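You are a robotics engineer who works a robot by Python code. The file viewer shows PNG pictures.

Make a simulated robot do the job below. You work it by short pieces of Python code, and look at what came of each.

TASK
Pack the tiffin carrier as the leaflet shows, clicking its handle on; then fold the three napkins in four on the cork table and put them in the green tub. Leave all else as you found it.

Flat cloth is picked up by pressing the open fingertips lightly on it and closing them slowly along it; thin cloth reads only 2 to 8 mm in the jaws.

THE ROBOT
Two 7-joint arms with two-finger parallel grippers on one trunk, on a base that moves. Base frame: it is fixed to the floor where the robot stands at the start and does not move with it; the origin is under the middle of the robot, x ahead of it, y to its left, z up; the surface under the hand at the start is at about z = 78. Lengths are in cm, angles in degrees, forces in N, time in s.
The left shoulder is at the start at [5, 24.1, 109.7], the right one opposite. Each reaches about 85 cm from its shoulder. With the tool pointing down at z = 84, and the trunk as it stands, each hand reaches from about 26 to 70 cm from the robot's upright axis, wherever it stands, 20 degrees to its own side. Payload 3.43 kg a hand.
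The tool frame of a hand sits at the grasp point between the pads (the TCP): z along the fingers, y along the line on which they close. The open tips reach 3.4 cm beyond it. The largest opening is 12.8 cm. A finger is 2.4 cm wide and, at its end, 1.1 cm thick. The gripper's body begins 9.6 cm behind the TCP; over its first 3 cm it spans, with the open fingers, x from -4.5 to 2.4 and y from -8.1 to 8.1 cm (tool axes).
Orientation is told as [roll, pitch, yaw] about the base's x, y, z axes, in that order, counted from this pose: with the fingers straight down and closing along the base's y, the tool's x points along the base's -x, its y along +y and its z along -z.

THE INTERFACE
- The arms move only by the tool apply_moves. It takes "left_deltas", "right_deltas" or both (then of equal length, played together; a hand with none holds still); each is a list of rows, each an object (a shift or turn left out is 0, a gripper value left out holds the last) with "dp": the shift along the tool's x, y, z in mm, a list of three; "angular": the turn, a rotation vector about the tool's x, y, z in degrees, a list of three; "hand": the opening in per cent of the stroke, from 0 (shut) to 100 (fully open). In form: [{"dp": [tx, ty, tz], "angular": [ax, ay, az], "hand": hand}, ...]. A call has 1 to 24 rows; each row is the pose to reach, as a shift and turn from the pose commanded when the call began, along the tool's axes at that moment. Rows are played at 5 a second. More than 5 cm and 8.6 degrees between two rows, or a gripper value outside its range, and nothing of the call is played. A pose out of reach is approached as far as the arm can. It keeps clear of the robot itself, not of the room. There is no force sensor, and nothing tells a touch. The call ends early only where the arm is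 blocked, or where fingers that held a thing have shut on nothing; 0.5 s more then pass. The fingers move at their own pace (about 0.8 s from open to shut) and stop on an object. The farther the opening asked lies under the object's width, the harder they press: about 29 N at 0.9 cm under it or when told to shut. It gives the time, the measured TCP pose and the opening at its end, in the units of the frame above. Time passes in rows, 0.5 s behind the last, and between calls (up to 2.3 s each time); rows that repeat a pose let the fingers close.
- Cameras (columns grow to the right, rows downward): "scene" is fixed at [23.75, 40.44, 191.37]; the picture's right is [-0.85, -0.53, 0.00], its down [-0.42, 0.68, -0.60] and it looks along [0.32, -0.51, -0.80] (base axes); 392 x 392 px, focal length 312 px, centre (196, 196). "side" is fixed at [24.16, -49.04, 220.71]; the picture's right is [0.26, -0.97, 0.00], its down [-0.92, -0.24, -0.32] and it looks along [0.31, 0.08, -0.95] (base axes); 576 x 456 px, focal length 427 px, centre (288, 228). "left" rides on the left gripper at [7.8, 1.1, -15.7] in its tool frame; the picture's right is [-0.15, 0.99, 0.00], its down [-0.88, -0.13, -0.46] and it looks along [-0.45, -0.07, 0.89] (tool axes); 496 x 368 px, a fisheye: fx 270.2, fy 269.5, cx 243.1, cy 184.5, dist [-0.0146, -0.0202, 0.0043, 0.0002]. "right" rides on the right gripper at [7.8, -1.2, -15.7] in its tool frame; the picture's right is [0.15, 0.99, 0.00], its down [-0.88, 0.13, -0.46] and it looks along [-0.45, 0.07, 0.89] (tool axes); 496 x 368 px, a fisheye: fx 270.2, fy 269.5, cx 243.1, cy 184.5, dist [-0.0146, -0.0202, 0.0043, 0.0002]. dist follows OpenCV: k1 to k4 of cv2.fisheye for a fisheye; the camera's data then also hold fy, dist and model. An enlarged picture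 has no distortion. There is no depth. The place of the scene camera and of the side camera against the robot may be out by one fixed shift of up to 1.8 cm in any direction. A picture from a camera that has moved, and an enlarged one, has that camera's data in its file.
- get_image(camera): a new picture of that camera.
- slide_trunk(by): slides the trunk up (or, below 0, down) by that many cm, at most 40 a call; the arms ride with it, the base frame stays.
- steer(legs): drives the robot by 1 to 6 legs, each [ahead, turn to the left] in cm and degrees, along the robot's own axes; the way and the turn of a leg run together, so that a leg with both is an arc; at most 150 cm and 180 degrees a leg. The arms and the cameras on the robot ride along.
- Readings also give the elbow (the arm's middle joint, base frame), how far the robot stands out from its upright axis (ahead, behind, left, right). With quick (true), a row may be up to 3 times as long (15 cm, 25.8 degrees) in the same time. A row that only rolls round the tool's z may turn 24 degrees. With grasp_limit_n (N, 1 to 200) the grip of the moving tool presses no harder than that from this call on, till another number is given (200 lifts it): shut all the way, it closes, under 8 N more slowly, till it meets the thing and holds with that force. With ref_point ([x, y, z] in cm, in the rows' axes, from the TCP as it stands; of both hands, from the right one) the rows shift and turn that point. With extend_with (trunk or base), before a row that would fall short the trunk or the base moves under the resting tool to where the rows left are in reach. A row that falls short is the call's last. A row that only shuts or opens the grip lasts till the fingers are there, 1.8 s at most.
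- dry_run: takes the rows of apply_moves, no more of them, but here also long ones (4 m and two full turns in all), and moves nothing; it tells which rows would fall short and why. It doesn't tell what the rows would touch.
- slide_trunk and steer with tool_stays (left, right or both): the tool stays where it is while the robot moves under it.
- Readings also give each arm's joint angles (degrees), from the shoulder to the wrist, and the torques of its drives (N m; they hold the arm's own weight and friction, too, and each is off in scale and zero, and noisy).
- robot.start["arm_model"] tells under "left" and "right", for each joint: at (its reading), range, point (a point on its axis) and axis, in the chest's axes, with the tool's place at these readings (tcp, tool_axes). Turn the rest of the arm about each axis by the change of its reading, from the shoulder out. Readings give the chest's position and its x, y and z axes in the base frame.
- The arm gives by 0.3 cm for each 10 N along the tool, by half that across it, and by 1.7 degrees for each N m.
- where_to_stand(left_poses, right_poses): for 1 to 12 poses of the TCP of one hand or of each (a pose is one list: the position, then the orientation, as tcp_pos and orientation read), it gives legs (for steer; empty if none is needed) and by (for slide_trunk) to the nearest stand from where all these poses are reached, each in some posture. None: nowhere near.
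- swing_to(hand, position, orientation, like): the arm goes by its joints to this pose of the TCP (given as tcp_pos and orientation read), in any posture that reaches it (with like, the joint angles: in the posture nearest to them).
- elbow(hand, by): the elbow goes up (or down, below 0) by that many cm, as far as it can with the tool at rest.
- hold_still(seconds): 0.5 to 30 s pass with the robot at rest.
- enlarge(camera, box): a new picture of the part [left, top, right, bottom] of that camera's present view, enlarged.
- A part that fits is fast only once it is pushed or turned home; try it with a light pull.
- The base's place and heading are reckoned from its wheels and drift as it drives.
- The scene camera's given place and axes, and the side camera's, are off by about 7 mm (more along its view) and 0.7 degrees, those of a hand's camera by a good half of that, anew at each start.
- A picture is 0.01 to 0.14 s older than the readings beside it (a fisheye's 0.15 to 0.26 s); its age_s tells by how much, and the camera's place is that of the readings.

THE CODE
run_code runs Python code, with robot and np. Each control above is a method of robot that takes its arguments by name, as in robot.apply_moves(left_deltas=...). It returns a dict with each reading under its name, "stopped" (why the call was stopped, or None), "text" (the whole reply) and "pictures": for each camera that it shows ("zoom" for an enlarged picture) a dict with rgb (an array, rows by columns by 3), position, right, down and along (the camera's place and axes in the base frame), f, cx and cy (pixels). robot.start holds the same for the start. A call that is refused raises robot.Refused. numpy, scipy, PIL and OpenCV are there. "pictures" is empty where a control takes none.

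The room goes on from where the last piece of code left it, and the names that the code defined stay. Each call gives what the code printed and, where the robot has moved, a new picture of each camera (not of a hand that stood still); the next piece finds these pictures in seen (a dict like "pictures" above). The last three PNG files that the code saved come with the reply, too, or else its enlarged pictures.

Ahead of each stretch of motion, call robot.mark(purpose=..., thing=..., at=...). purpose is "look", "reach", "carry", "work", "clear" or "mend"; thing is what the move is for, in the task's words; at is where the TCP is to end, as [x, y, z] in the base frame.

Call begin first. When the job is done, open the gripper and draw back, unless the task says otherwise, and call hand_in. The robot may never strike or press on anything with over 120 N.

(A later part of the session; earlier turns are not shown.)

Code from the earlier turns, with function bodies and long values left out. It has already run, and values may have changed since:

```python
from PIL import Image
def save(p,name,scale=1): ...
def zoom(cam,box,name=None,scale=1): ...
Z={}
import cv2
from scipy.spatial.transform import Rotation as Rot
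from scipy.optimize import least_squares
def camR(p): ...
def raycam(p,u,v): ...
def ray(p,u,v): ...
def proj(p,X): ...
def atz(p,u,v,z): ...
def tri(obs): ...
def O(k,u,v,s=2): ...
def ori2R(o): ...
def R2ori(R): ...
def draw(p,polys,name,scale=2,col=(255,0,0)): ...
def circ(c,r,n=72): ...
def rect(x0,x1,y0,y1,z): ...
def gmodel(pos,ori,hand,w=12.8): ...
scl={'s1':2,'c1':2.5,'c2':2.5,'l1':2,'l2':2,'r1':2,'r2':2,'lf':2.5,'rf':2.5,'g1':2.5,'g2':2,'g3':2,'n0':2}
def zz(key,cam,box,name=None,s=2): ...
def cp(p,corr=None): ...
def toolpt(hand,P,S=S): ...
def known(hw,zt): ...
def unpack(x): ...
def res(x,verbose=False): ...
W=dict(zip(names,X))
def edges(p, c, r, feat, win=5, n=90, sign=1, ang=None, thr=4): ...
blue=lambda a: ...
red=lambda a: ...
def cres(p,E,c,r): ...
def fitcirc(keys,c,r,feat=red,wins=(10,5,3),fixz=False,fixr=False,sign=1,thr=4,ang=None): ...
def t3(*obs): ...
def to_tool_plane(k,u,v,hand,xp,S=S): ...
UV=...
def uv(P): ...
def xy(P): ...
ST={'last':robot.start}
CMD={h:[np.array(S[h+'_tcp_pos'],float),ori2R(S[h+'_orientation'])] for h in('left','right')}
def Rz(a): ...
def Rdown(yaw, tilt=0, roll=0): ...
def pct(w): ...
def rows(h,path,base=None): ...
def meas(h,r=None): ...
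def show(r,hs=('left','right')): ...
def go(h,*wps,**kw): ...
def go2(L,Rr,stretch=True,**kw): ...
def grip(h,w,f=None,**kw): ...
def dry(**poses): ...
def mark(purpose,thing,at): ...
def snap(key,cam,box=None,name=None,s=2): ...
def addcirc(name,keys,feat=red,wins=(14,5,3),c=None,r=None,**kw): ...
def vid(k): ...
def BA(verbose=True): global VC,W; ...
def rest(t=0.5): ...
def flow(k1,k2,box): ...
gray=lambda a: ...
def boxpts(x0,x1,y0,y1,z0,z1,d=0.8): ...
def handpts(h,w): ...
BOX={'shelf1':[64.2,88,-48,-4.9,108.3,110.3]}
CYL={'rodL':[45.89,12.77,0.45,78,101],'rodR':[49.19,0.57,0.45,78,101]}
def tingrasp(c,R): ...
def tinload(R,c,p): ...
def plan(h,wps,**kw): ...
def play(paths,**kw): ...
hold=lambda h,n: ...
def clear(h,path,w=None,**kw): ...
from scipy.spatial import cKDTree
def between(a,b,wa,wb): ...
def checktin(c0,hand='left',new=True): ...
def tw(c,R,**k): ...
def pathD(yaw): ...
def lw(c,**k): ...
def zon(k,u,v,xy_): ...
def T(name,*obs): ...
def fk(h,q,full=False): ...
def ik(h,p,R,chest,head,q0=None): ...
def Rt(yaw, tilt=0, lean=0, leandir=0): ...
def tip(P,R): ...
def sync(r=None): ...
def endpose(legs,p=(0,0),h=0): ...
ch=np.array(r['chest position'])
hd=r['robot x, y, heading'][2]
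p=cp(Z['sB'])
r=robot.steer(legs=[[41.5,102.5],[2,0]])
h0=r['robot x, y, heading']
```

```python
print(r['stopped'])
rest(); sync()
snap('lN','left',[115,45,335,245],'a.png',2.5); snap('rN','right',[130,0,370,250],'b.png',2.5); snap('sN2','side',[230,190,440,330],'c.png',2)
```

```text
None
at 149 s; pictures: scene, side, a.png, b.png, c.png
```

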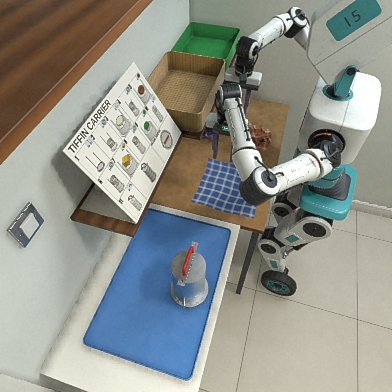

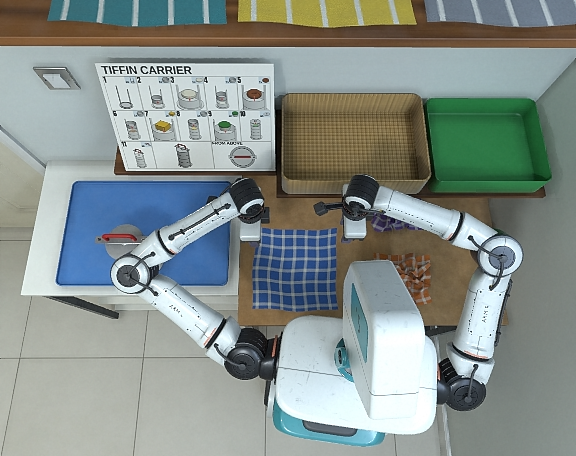

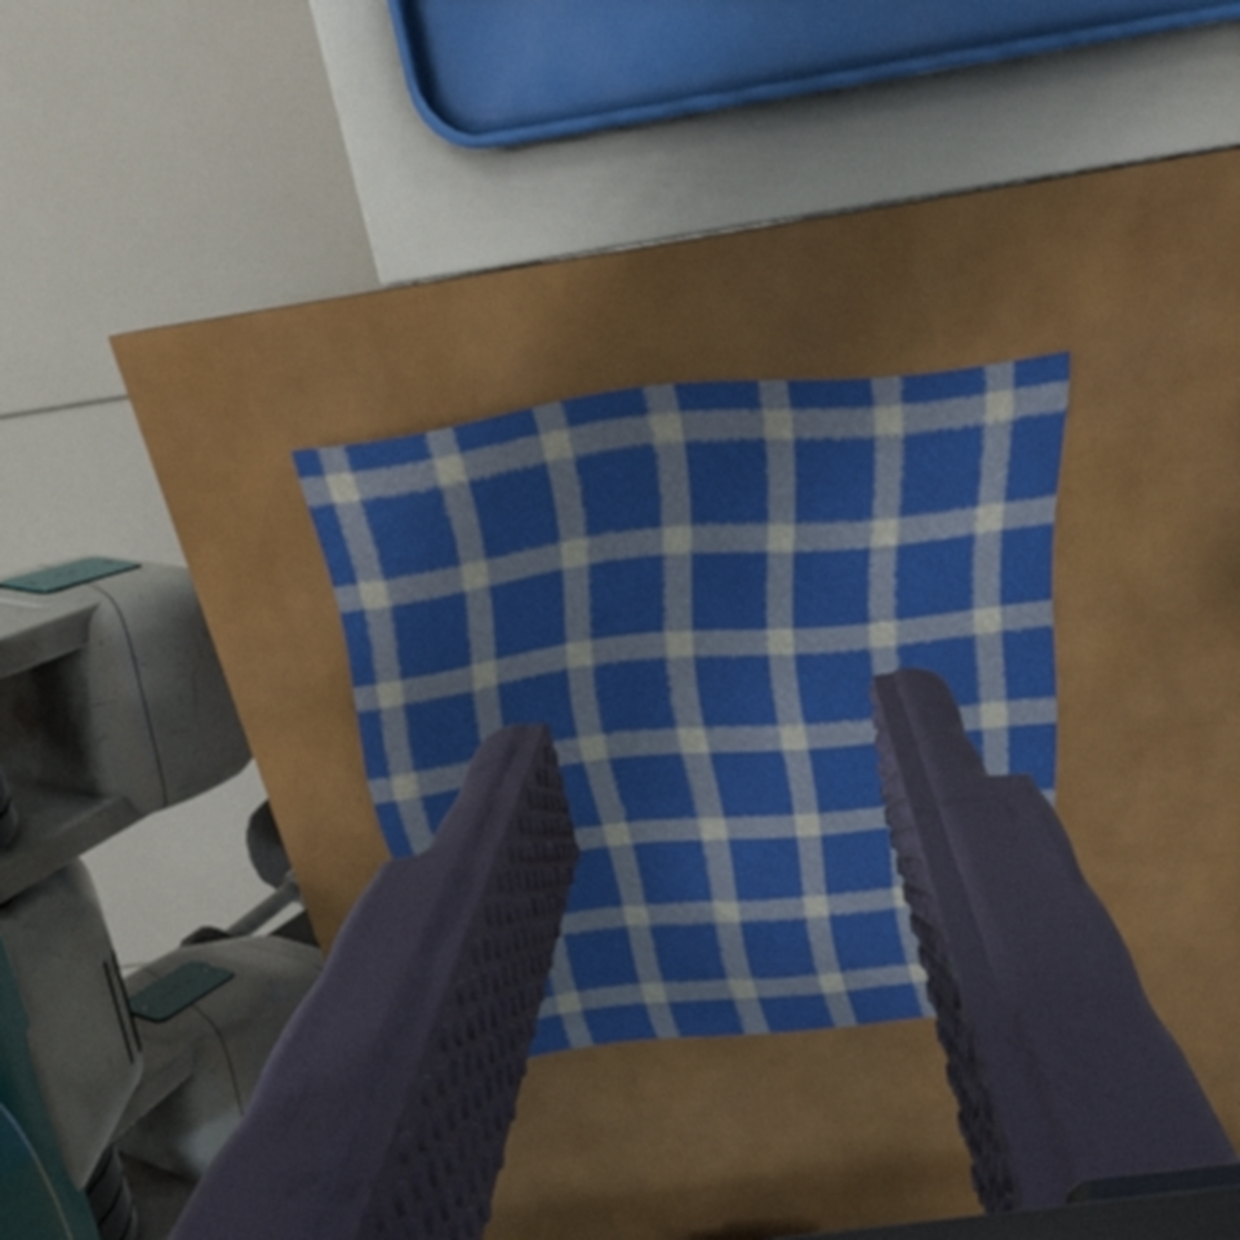

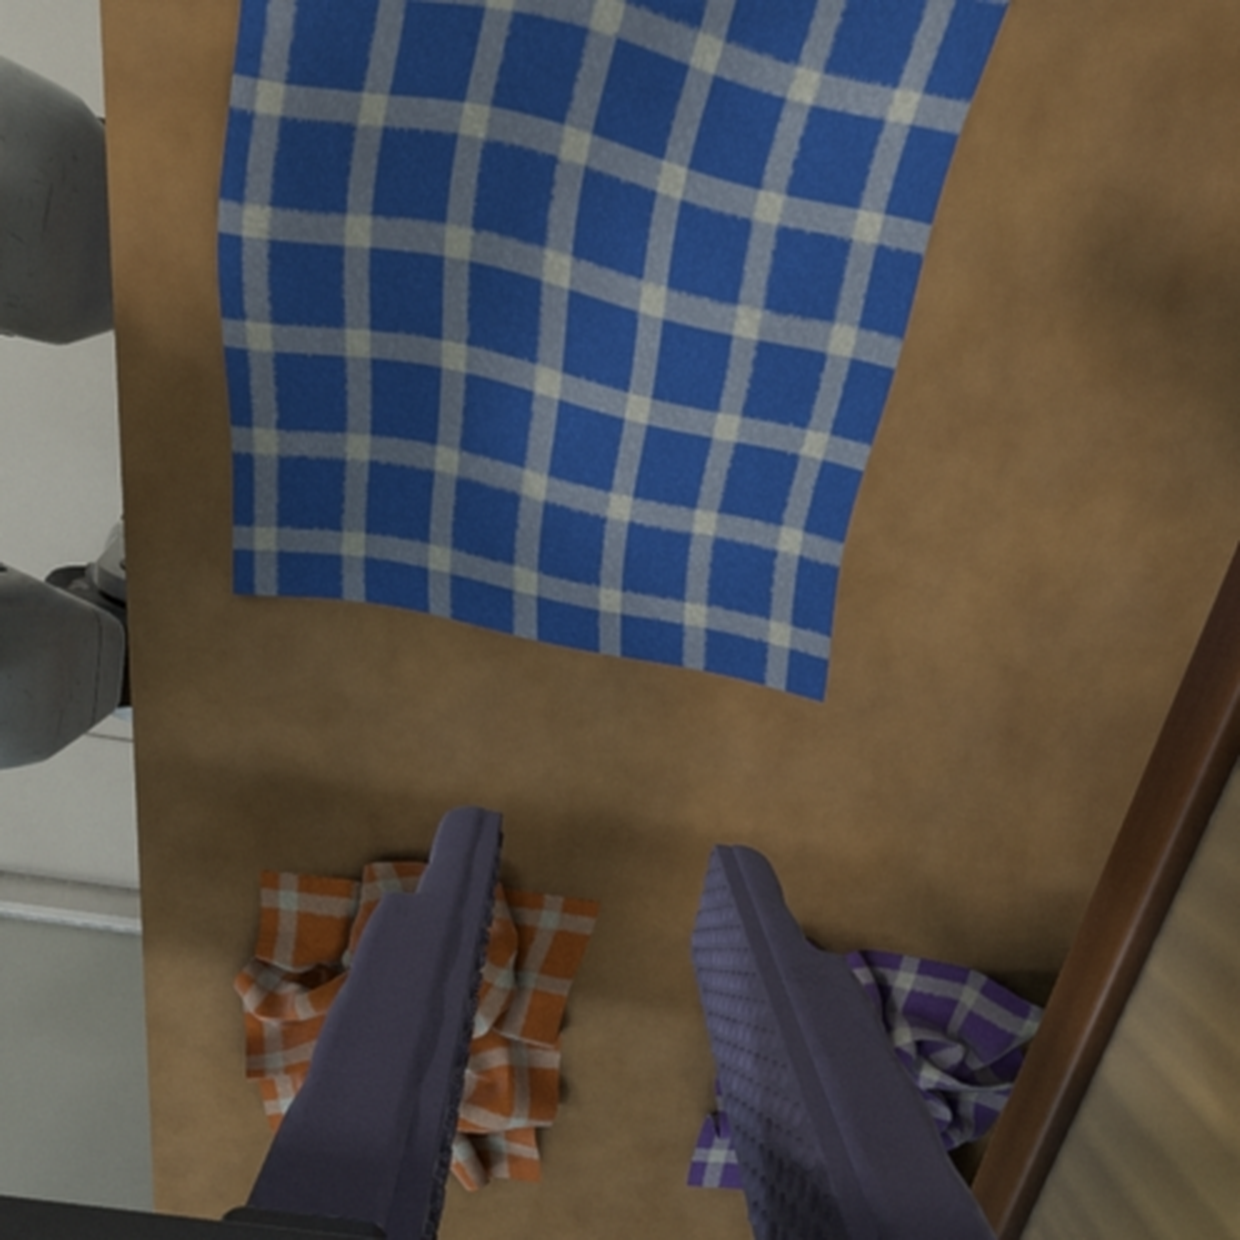

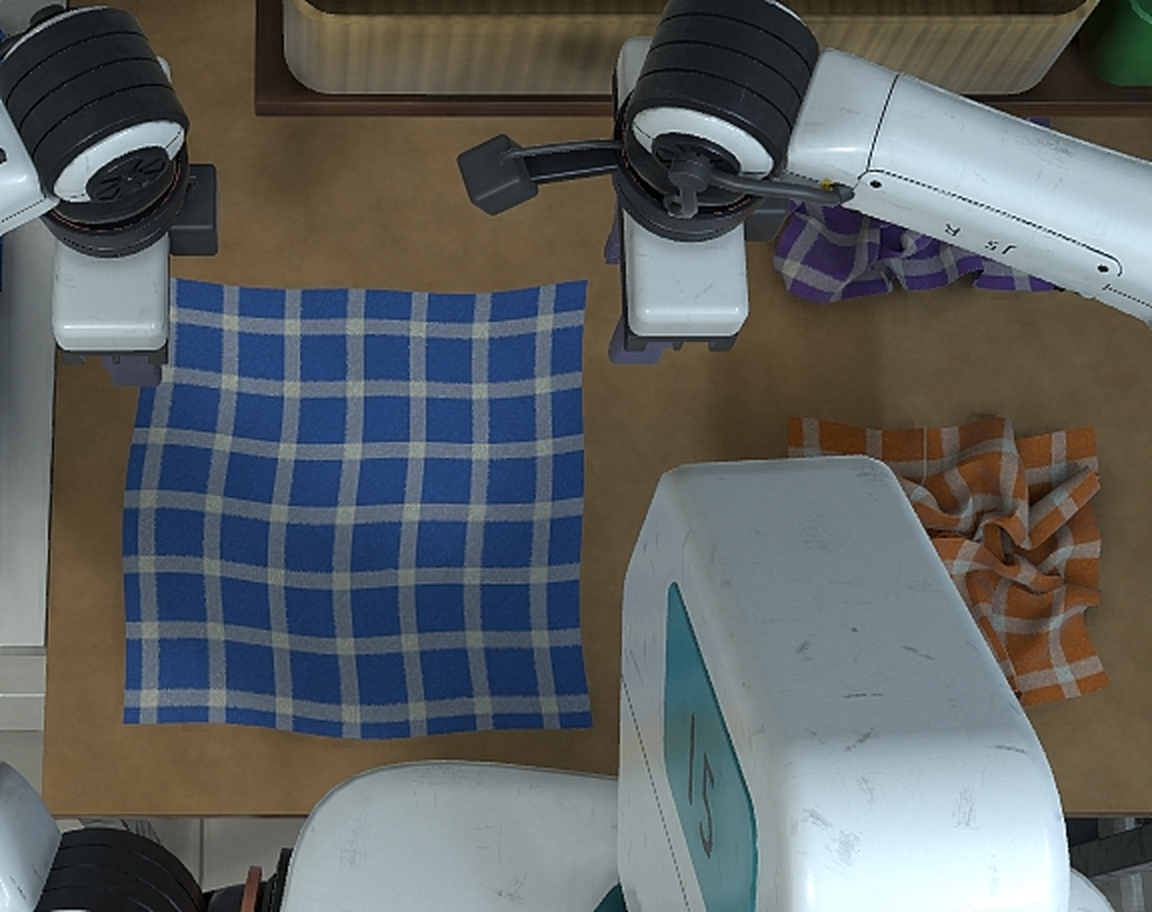

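```python
W['oFR']=t3(('cT',567,785),('sN',755,472))[0]; W['pNR']=t3(('cT',451,771),('sN',710,291))[0]
obsT=[('lN',292,451,'bNL'),('lN',1070,352,'bFL'),('lN',109,337,'cork'),('rN',234,595,'bNR'),('rN',824,702,'bFR'),('rN',262,872,'oNL'),('rN',600,901,'oFL'),('rN',540,1181,'oFR'),('rN',687,1186,'pNR')]
C0=np.array([23.0,-63.0,0])
def Tw(P,x): return (np.array(P)-C0)@Rz(x[3]).T+C0+x[:3]
def f(x): return np.concatenate([(proj(cp(Z[k]),Tw(W[n],x))[0]*scl[k]-[u,v]) for k,u,v,n in obsT])
s=least_squares(f,np.zeros(4),loss='soft_l1',f_scale=2); print(s.x,f(s.x).round(1))
ODO=s.x.copy()
```

```text
[-0.95  0.19  0.14 -0.15] [-1.   0.2  0.2  1.4 -0.   1.2  1.9 -2.4  0.9 -1.9  0.6 -2.9 -0.   1.8 -0.7  0.9 -0.4 -0.3]
at 149 s; pictures: none, as the robot has not moved
```

```python
_cp=cp
def cp(p,corr=None):
    q=_cp(p,corr)
    if p['cam'] in('scene','side'):
        Rr=Rz(ODO[3]); q['position']=Tw(q['position'],ODO)
        for k in('right','down','along'): q[k]=Rr@q[k]
    return q
def xy(P): return Tw(np.array(P,float)@UV,np.r_[ODO[:2],0,ODO[3]])
def uv(P):
    P=np.array(P,float); return ((P-C0-np.r_[ODO[:2],0])@Rz(ODO[3])+C0)@UV.T
def Rt(yaw,tilt=0,lean=0,leandir=0):
    o=15+ODO[3]; d=np.radians(leandir+o); ax=np.array([np.sin(d),-np.cos(d),0])
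    return Rot.from_rotvec(ax*np.radians(lean)).as_matrix()@Rdown(yaw+o,tilt)
TZ=78.0
def ortho(k,box,z=78.2,s=20,name=None,grid=5,marks=()):
    # top view in the table frame; box=(u0,u1,v0,v1); up=+u, left=+v
    u0,u1,v0,v1=box; U,V=np.meshgrid(np.arange(u1,u0,-1/s),np.arange(v1,v0,-1/s),indexing='ij')
    q=proj(cp(Z[k]),xy(np.c_[U.ravel(),V.ravel(),np.full(U.size,z)])).astype('f')-0.5
    im=cv2.remap(Z[k]['rgb'],q[:,0].reshape(U.shape),q[:,1].reshape(U.shape),cv2.INTER_CUBIC)
    out=im.copy()
    if grid:
        for u in np.arange(np.ceil(u0/grid)*grid,u1,grid):
            y=int((u1-u)*s); cv2.putText(out,'%g'%u,(2,y-2),0,0.45,(255,255,0),1)
            for v in np.arange(np.ceil(v0/grid)*grid,v1,grid): cv2.drawMarker(out,(int((v1-v)*s),y),(255,255,0),cv2.MARKER_CROSS,7,1)
        for v in np.arange(np.ceil(v0/grid)*grid,v1,grid): cv2.putText(out,'%g'%v,(int((v1-v)*s)-14,12),0,0.45,(255,255,0),1)
    for m in marks: cv2.circle(out,(int((v1-m[1])*s),int((u1-m[0])*s)),5,(255,0,0),2)
    if name: Image.fromarray(out).save(name)
    return out
def tp(k,u,v,z=78.2): return uv(atz(cp(Z[k]),u/scl[k],v/scl[k],z))
ortho('sN2',(24,66,-80,-35),name='a.png')
Le=np.array([tp('lN',*p) for p in[(292,451),(430,432),(535,406),(650,386),(770,380),(880,377),(1000,362),(1070,352)]])
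Re=np.array([tp('rN',*p) for p in[(234,595),(353,601),(440,616),(524,637),(608,654),(692,668),(776,688),(824,702)]])
def mid(E):
    d=np.r_[0,np.cumsum(np.linalg.norm(np.diff(E,axis=0),axis=1))]; print('len',d[-1]); return np.array([np.interp(d[-1]/2,d,E[:,i]) for i in range(3)])
mL,mR=mid(Le),mid(Re); print(Le[[0,-1]],Re[[0,-1]],mL,mR)
BOX.clear(); CYL.clear()
BOX.update(shelf1=[64.2,88,-50,-4.9,108.3,110.3],shelf2=[57.2,88,-126,-50.8,108.3,110],basket=[57.5,86,-91.5,-52,110,119.4],wallR=[-100,100,-140,-126.3,0,250],back=[85,100,-130,0,0,250],
 tubF=[57.9,58.9,-123.5,-92,110,117.7],tubB=[83.5,84.8,-123.5,-92,110,117.7],tubL=[58,84.8,-92.9,-91.7,110,117.7],tubR=[58,84.8,-124,-122.8,110,117.7])
```

```text
len 28.21334104052888
len 28.294923425568985
[[ 30.91 -42.58  78.2 ]
 [ 59.07 -43.2   78.2 ]] [[ 30.58 -70.66  78.2 ]
 [ 58.8  -71.23  78.2 ]] [ 45.  -42.3  78.2] [ 44.68 -70.48  78.2 ]
at 149 s; pictures: a.png
```

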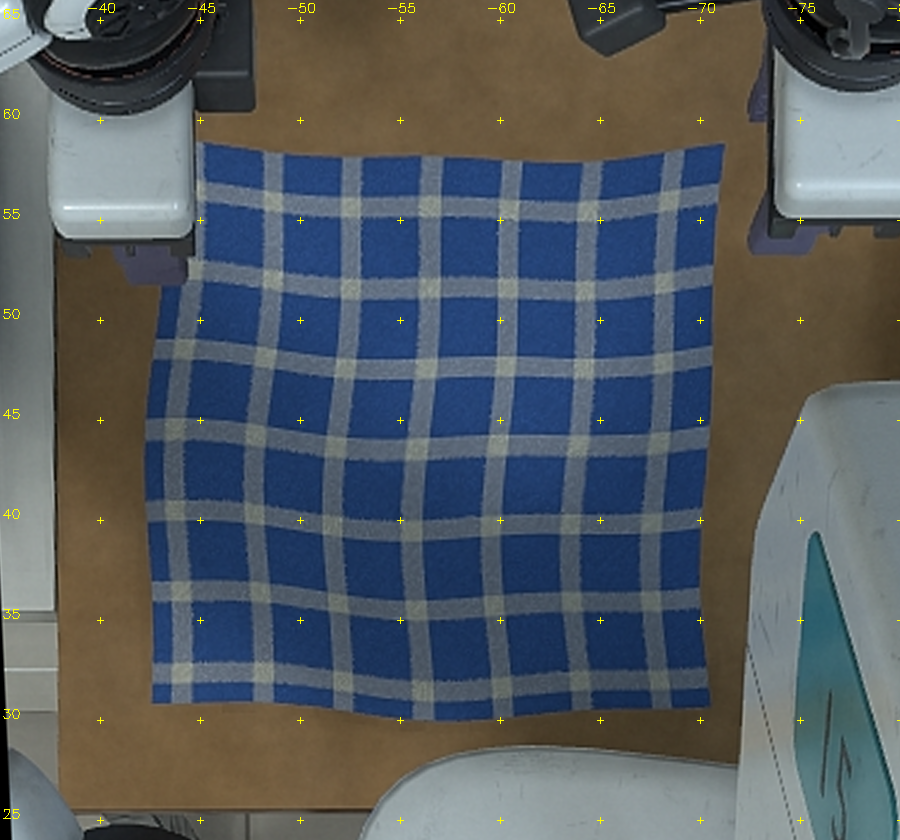

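```python
def tipw(P,R,**k): return dict(p=xy(P)-3.4*R[:,2],R=R,**k)
def tips(h):
    p,R=meas(h); return uv(p+3.4*R[:,2])
def st():
    r=ST['last']
    for h in('left','right'):
        p,R=meas(h); print(h,'tip',tips(h),'err',p-CMD[h][0],'w',r[h+'_width'],'elb',uv(r[h+'_elbow']).round(0),'q',np.round(r[h+'_joint angles']).astype(int),'tq',r[h+'_joint torques'][:4])
    print('t',r['clock'],'chest',uv(r['chest position']))
RN=Rt(-90)
pL=np.array([45.0,-43.4]); pR=np.array([44.7,-69.4])
a=plan('left',[tipw([*pL,81],RN,w=5,v=4),tipw([*pL,78.5],RN,v=1.2)]); b=plan('right',[tipw([*pR,81],RN,w=5,v=4),tipw([*pR,78.5],RN,v=1.2)])
n=max(len(a),len(b)); clear('left',a);clear('right',b)
d=dry(left=[(a[-1][0],RN)],right=[(b[-1][0],RN)]); assert 'every row' in d['text']
mark('reach','blue napkin',a[-1][0])
go2([tipw([*pL,81],RN,w=5,v=4),tipw([*pL,78.5],RN,v=1.2)],[tipw([*pR,81],RN,w=5,v=4),tipw([*pR,78.5],RN,v=1.2)],quiet=True); st()
snap('lp','left',[160,90,320,230],'a.png'); snap('rp','right',[170,90,330,230],'b.png')
```

```text
left 11 {'shelf1': (11.5, 2), 'shelf2': (6.2, 2), 'basket': (6.4, 0)}
right 11 {'shelf2': (4.8, 3), 'basket': (4.4, 0)}
every row is in reach
left tip [ 45.04 -43.36  78.44] err [ 0.02  0.06 -0.06] w 4.98 elb [ 32. -19. 117.] q [  90   67 -117  123   75  -68  -23] tq [8.46, 1.01, 6.08, 0.56]
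right tip [ 44.73 -69.39  78.42] err [ 0.04  0.02 -0.08] w 4.9 elb [ 39. -95. 120.] q [  97    1 -120   94  -84   60   -8] tq [13.6, 0.33, 5.96, -0.68]
t 151.3 chest [  6.86 -67.74 117.78]
at 151 s; pictures: scene, right, left, side, a.png, b.png
```

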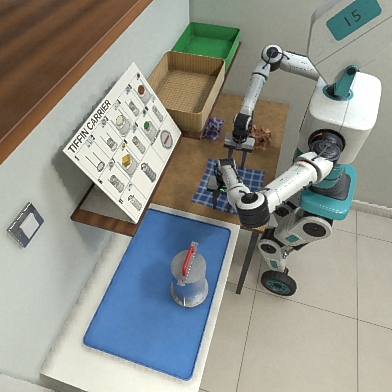

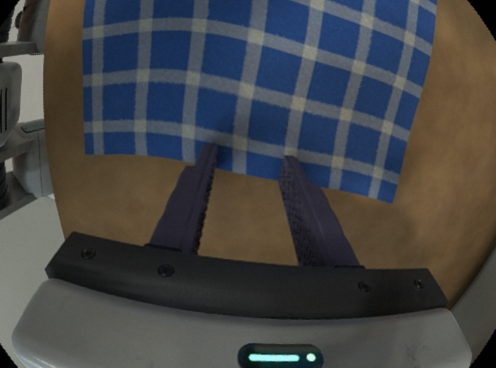

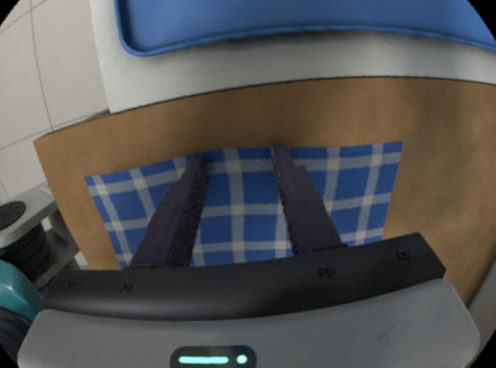

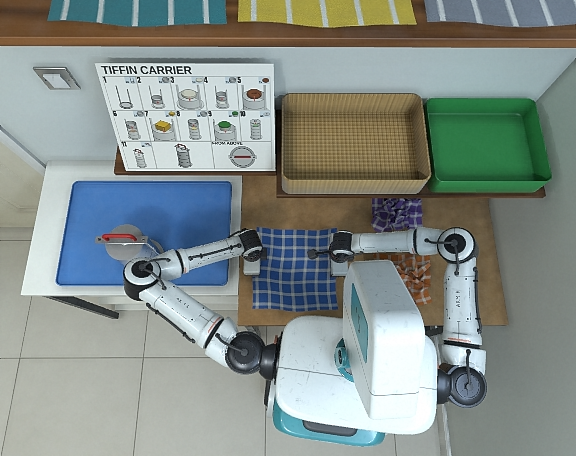

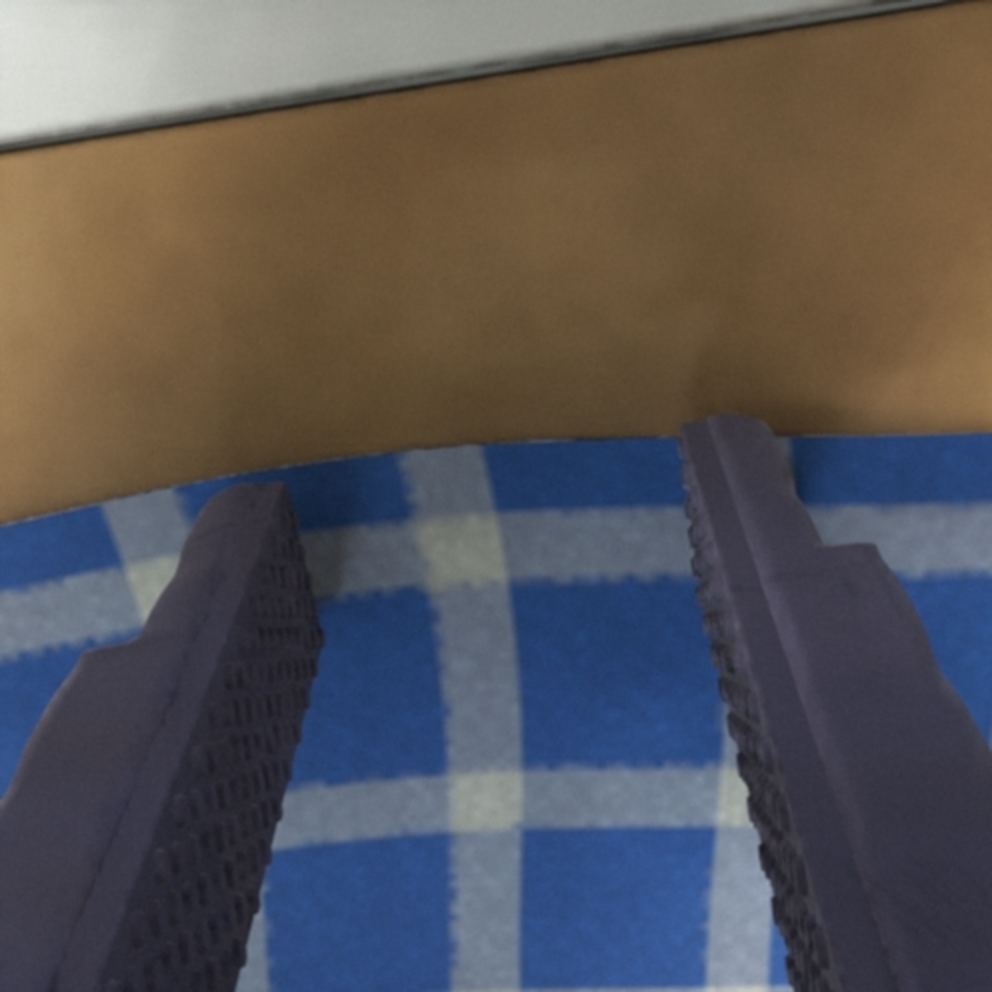

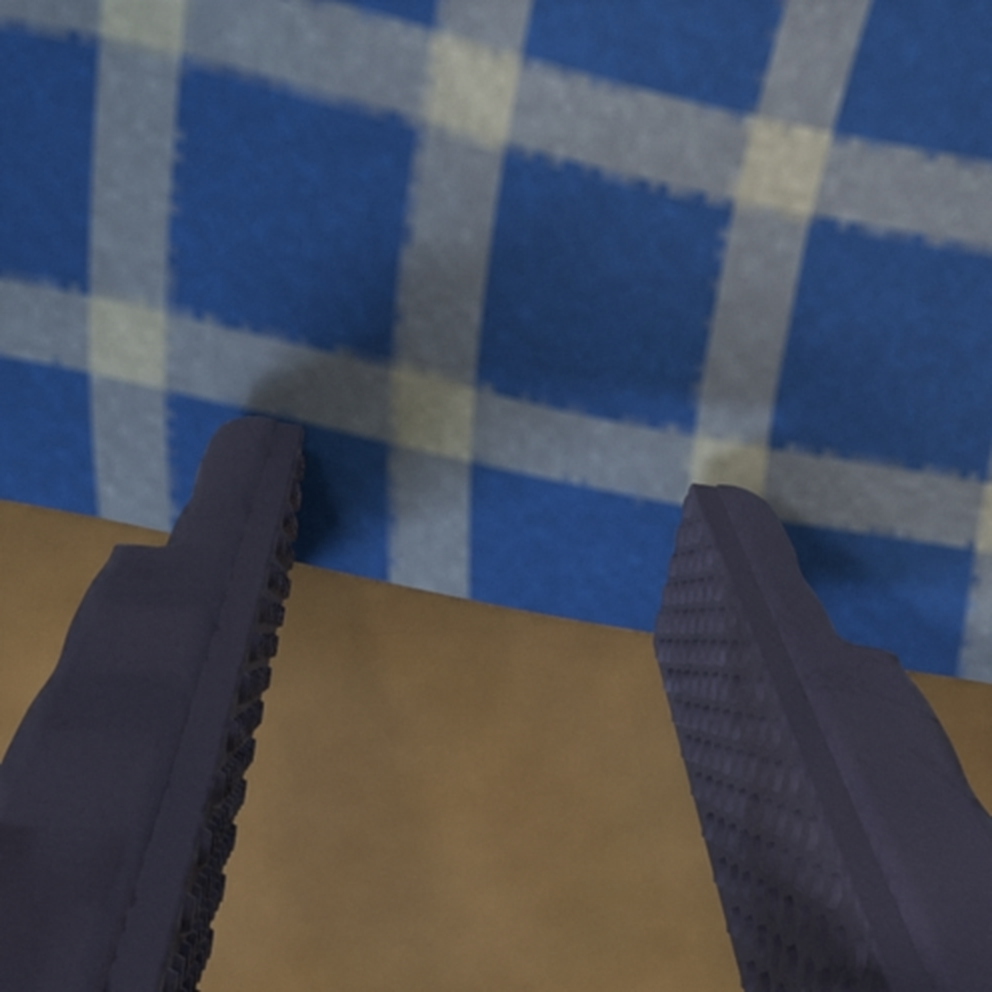

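```python
pL=np.array([44.97,-43.4]); pR=np.array([44.68,-69.45])
go2([tipw([*pL,77.9],RN,v=0.3)],[tipw([*pR,77.9],RN,v=0.3)],quiet=True); st()
```

```text
left tip [ 45.05 -43.37  78.16] err [0.06 0.05 0.26] w 4.98 elb [ 32. -19. 117.] q [  90   67 -117  123   75  -68  -23] tq [6.34, 0.12, 4.41, 0.13]
right tip [ 44.73 -69.38  78.14] err [0.03 0.08 0.24] w 4.9 elb [ 40. -95. 120.] q [  96    0 -120   94  -85   59   -7] tq [10.79, -0.86, 3.81, -1.06]
t 152.5 chest [  6.78 -67.77 117.8 ]
at 153 s; pictures: scene, side
```

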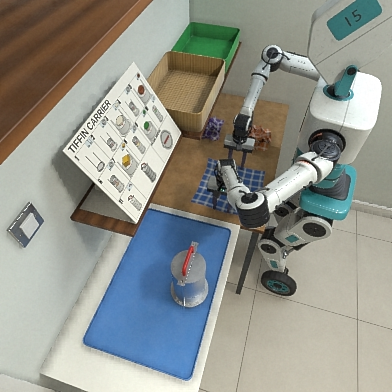

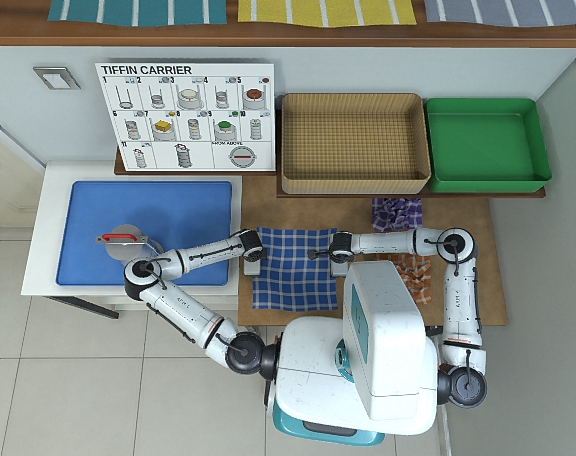

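```python
mark('work','blue napkin',CMD['left'][0])
r=play({h:[(CMD[h][0],CMD[h][1],0.)] for h in('left','right')},grasp_limit_n=7,quiet=True); st()
snap('lp','left',[130,70,350,260],'a.png'); snap('rp','right',[140,50,360,240],'b.png')
```

```text
left tip [ 44.96 -43.49  78.17] err [ 0.01 -0.07  0.27] w 0.23 elb [ 32. -19. 117.] q [  90   67 -116  123   75  -68  -24] tq [6.54, 1.05, 4.25, -1.06]
right tip [ 44.73 -69.34  78.15] err [0.   0.11 0.25] w 0.23 elb [ 40. -95. 120.] q [  96    0 -120   94  -85   59   -7] tq [11.4, 0.34, 3.78, -0.93]
t 156.5 chest [  6.78 -67.77 117.79]
at 157 s; pictures: scene, right, left, side, a.png, b.png
```

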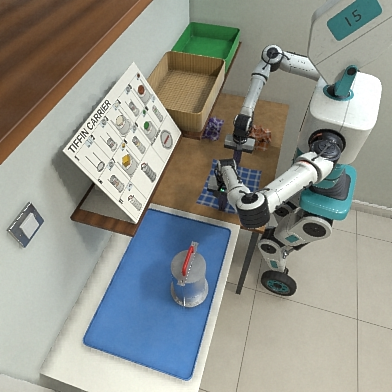

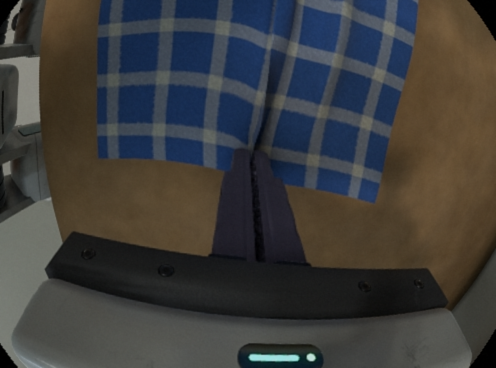

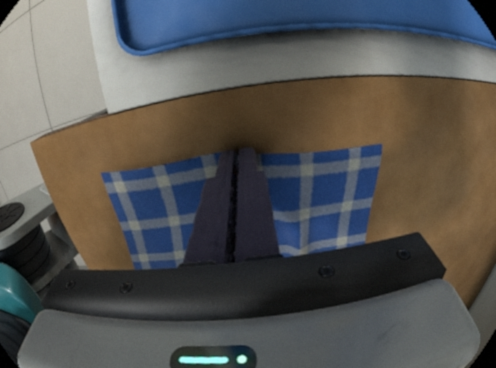

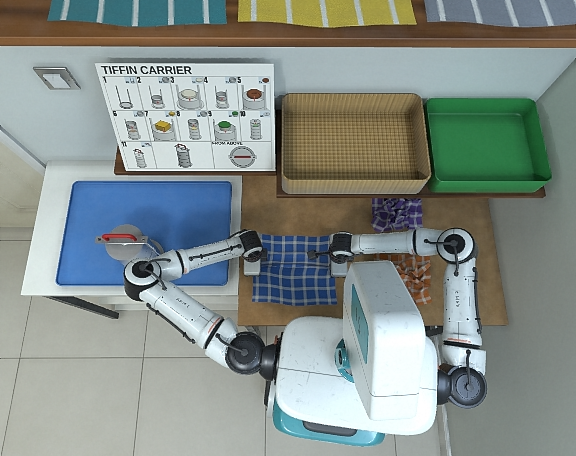

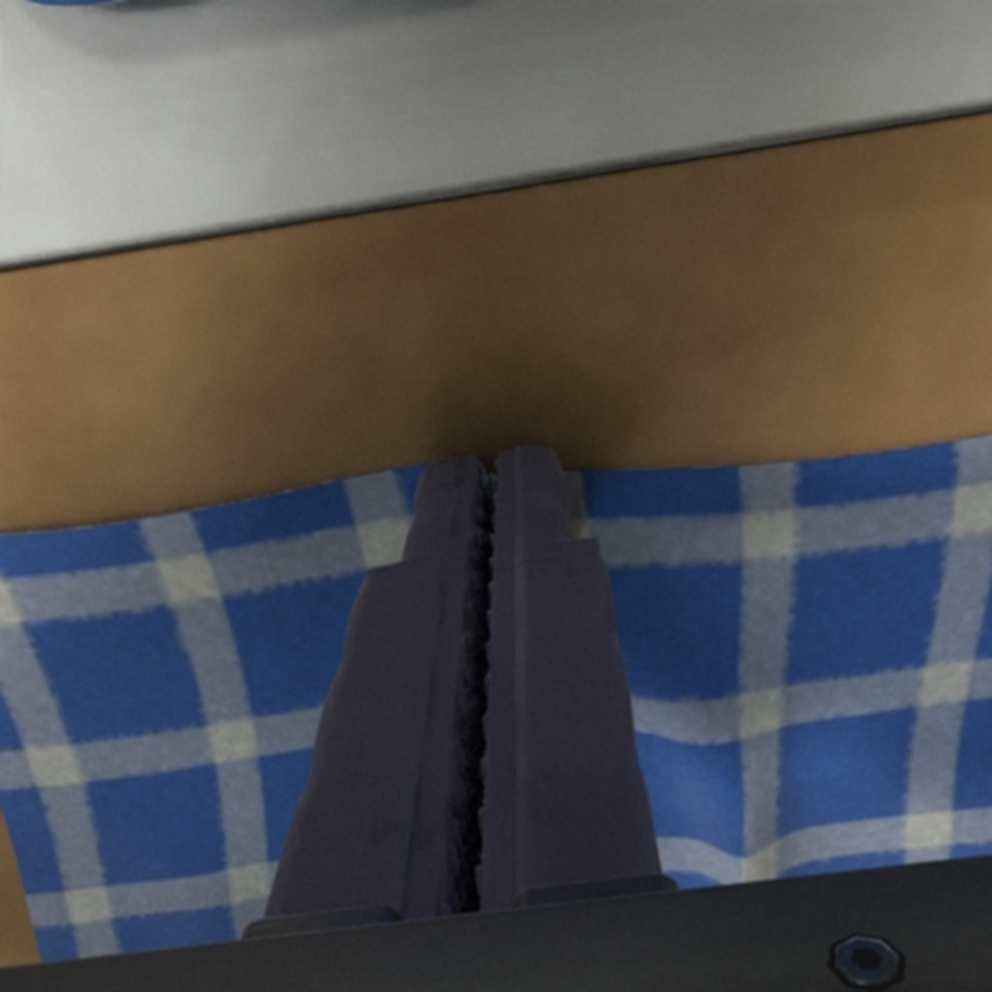

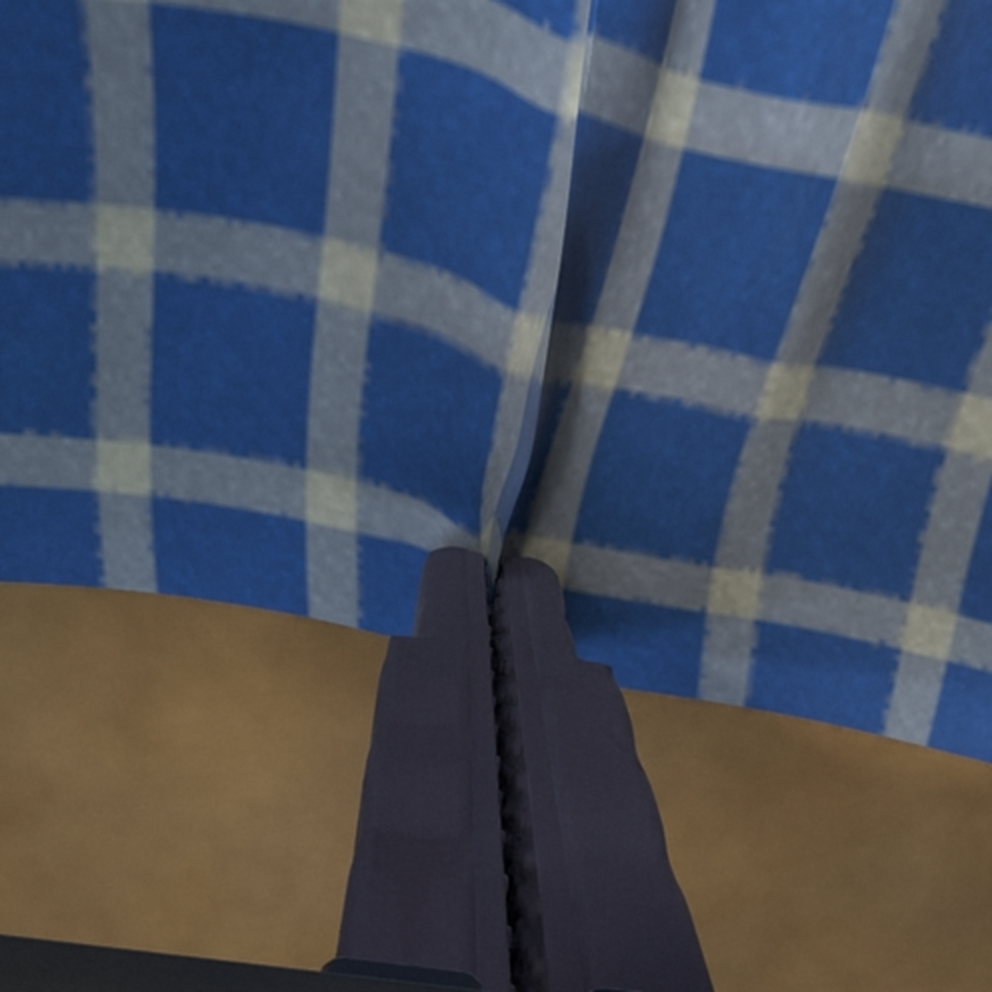

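```python
snap('sN3','side',[230,190,440,330])
Image.fromarray(np.hstack([ortho('sN2',(26,62,-74,-39)),ortho('sN3',(26,62,-74,-39))])).save('a.png')
def pair(c,ang,sep,z,leanL=0,leanR=0,flipR=False,flipL=False,lean=0,ld=0):
    # ang: table direction from the right hand to the left hand
    d=np.array([np.cos(np.radians(ang)),np.sin(np.radians(ang))]); c=np.array(c[:2],float)
    yl=ang-180+(180 if flipL else 0); yr=ang-180+(180 if flipR else 0)
    RLh=Rt(yl,-leanL if flipL else leanL,lean,ld); RRh=Rt(yr,leanR if flipR else -leanR,lean,ld)
    return ([*(c+d*sep/2),z],RLh),([*(c-d*sep/2),z],RRh)
def drypair(seq):
    L=[(tipw(*s[0])['p'],s[0][1]) for s in seq]; Rr=[(tipw(*s[1])['p'],s[1][1]) for s in seq]
    return dry(left=L,right=Rr)
def mind(s,w=5):
    a=tipw(*s[0]);b=tipw(*s[1]); return cKDTree(a['p']+handpts('left',w)@a['R'].T).query(b['p']+handpts('right',w)@b['R'].T)[0].min()
for flip in(False,True):
  for ln in(0,4,7,10,13):
    s=pair((43,-67),45,12,78.2,ln,ln,flip)
    pre=pair((43,-67),45,26,90,ln,ln,flip); half=(pre[0],(pre[1][0],Rt(-20))) if flip else pre
    print(flip,ln,round(mind(s),1),end=' '); drypair([half,pre,s])
```

```text
False 0 0.3 every row is in reach
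False 4 0.4 every row is in reach
False 7 1.9 every row is in reach
False 10 3.9 every row is in reach
False 13 5.9 every row is in reach
True 0 0.5 every row is in reach
True 4 4.2 every row is in reach
True 7 6.6 every row is in reach
True 10 8.1 every row is in reach
True 13 9.7 every row is in reach
at 157 s; pictures: scene, side, a.png
```

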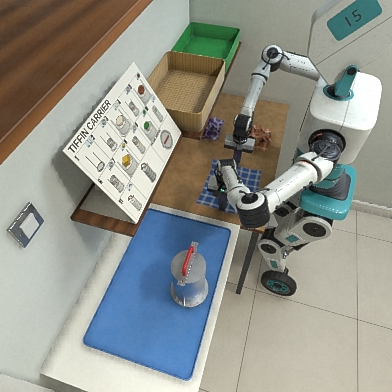

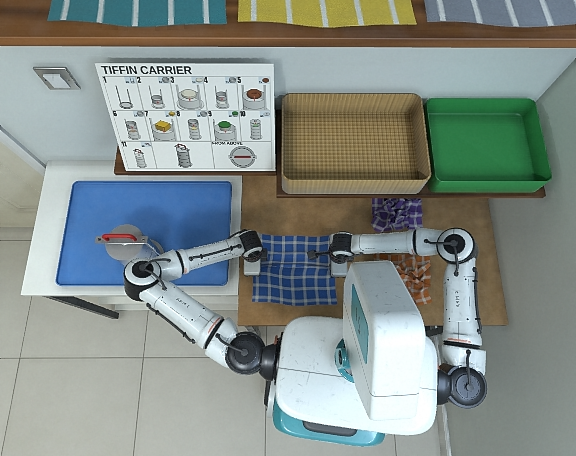

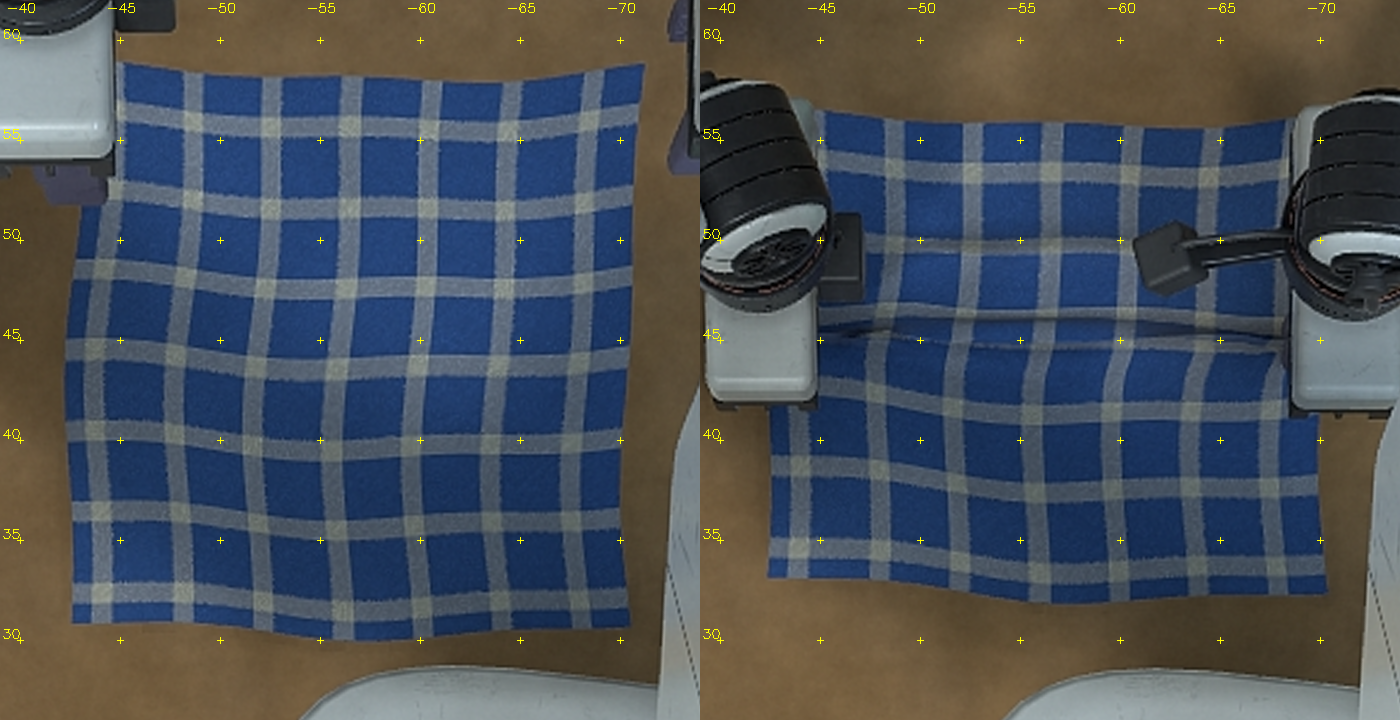

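```python
st()
```

```text
left tip [ 44.96 -43.49  78.17] err [ 0.01 -0.07  0.27] w 0.23 elb [ 32. -19. 117.] q [  90   67 -116  123   75  -68  -24] tq [6.54, 1.05, 4.25, -1.06]
right tip [ 44.73 -69.34  78.15] err [0.   0.11 0.25] w 0.23 elb [ 40. -95. 120.] q [  96    0 -120   94  -85   59   -7] tq [11.4, 0.34, 3.78, -0.93]
t 156.5 chest [  6.78 -67.77 117.79]
at 157 s; pictures: none, as the robot has not moved
```

```python
print(BOX)
snap('sc','scene',name='sc.png',s=2); snap('sd','side',name='sd.png',s=2)
ortho('sc',(20,90,-128,-35),s=10,name='o.png');
```

```text
{'shelf1': [64.2, 88, -50, -4.9, 108.3, 110.3], 'shelf2': [57.2, 88, -126, -50.8, 108.3, 110], 'basket': [57.5, 86, -91.5, -52, 110, 119.4], 'wallR': [-100, 100, -140, -126.3, 0, 250], 'back': [85, 100, -130, 0, 0, 250], 'tubF': [57.9, 58.9, -123.5, -92, 110, 117.7], 'tubB': [83.5, 84.8, -123.5, -92, 110, 117.7], 'tubL': [58, 84.8, -92.9, -91.7, 110, 117.7], 'tubR': [58, 84.8, -124, -122.8, 110, 117.7]}
at 157 s; pictures: sc.png, sd.png, o.png
```

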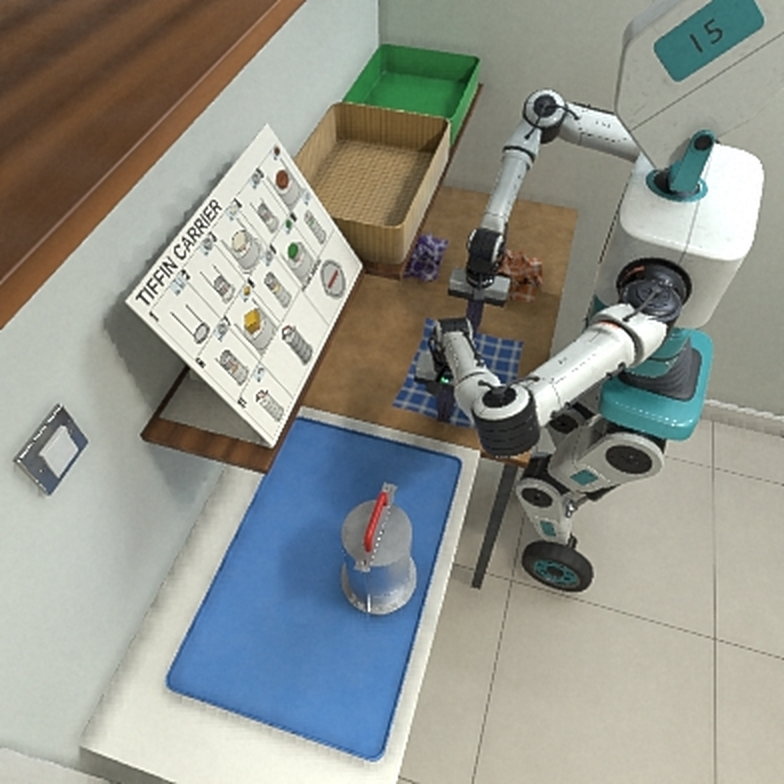

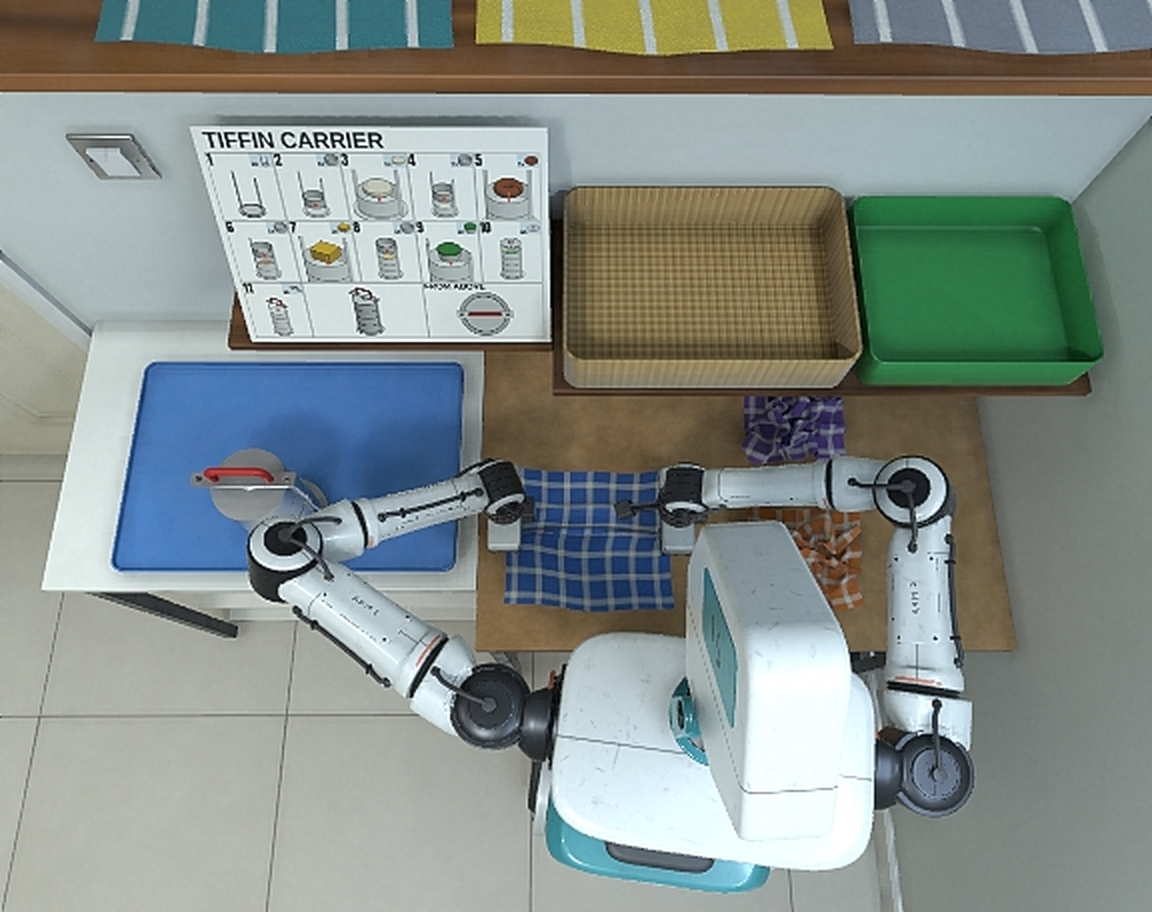

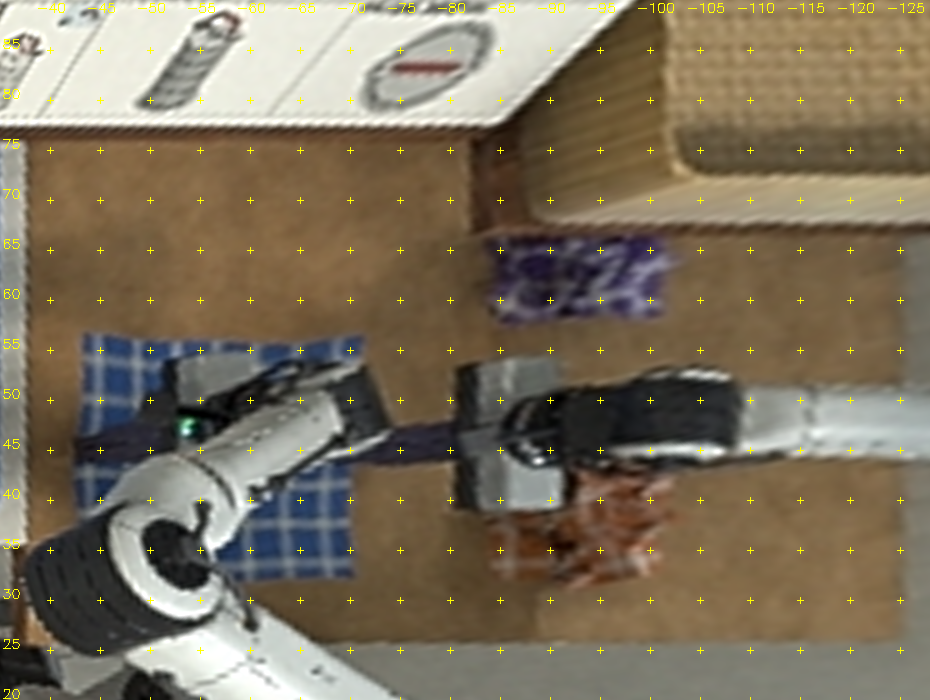

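```python
RN=Rt(-90)
L=[tipw([45.3,-43.6,84],RN,v=2.5),tipw([48.3,-47.4,92.0],RN,v=2.5)]
Rr=[tipw([45.05,-69.65,84],RN,v=2.5),tipw([48.3,-73.45,92.0],RN,v=2.5)]
a=plan('left',L);b=plan('right',Rr,n=len(a)); clear('left',a);clear('right',b)
mark('work','blue napkin',Rr[-1]['p'])
play({'left':a,'right':b},quiet=True); rest(); st()
snap('sc','scene',[170,130,290,250],name='sc.png',s=2); snap('R','right',name='r.png',s=2); snap('L','left',name='l.png',s=2)
```

```text
left 8 {'shelf1': (9.3, 7), 'shelf2': (2.5, 7), 'basket': (3.4, 7)}
right 8 {'shelf2': (2.3, 7), 'basket': (2.6, 7)}
left tip [ 48.35 -47.41  92.01] err [0.06 0.01 0.01] w 0.3 elb [ 35. -21. 121.] q [ 105   61 -105  121   95  -85  -24] tq [9.87, -1.21, 6.46, -1.51]
right tip [ 48.31 -73.47  91.98] err [ 0.02 -0.02 -0.02] w 0.23 elb [  37. -100.  127.] q [ 110   11 -110   96  -72   72  -19] tq [12.76, 0.4, 5.97, -2.38]
t 159.2 chest [  6.87 -67.74 117.69]
at 160 s; pictures: scene, right, left, side, sc.png, r.png, l.png
```

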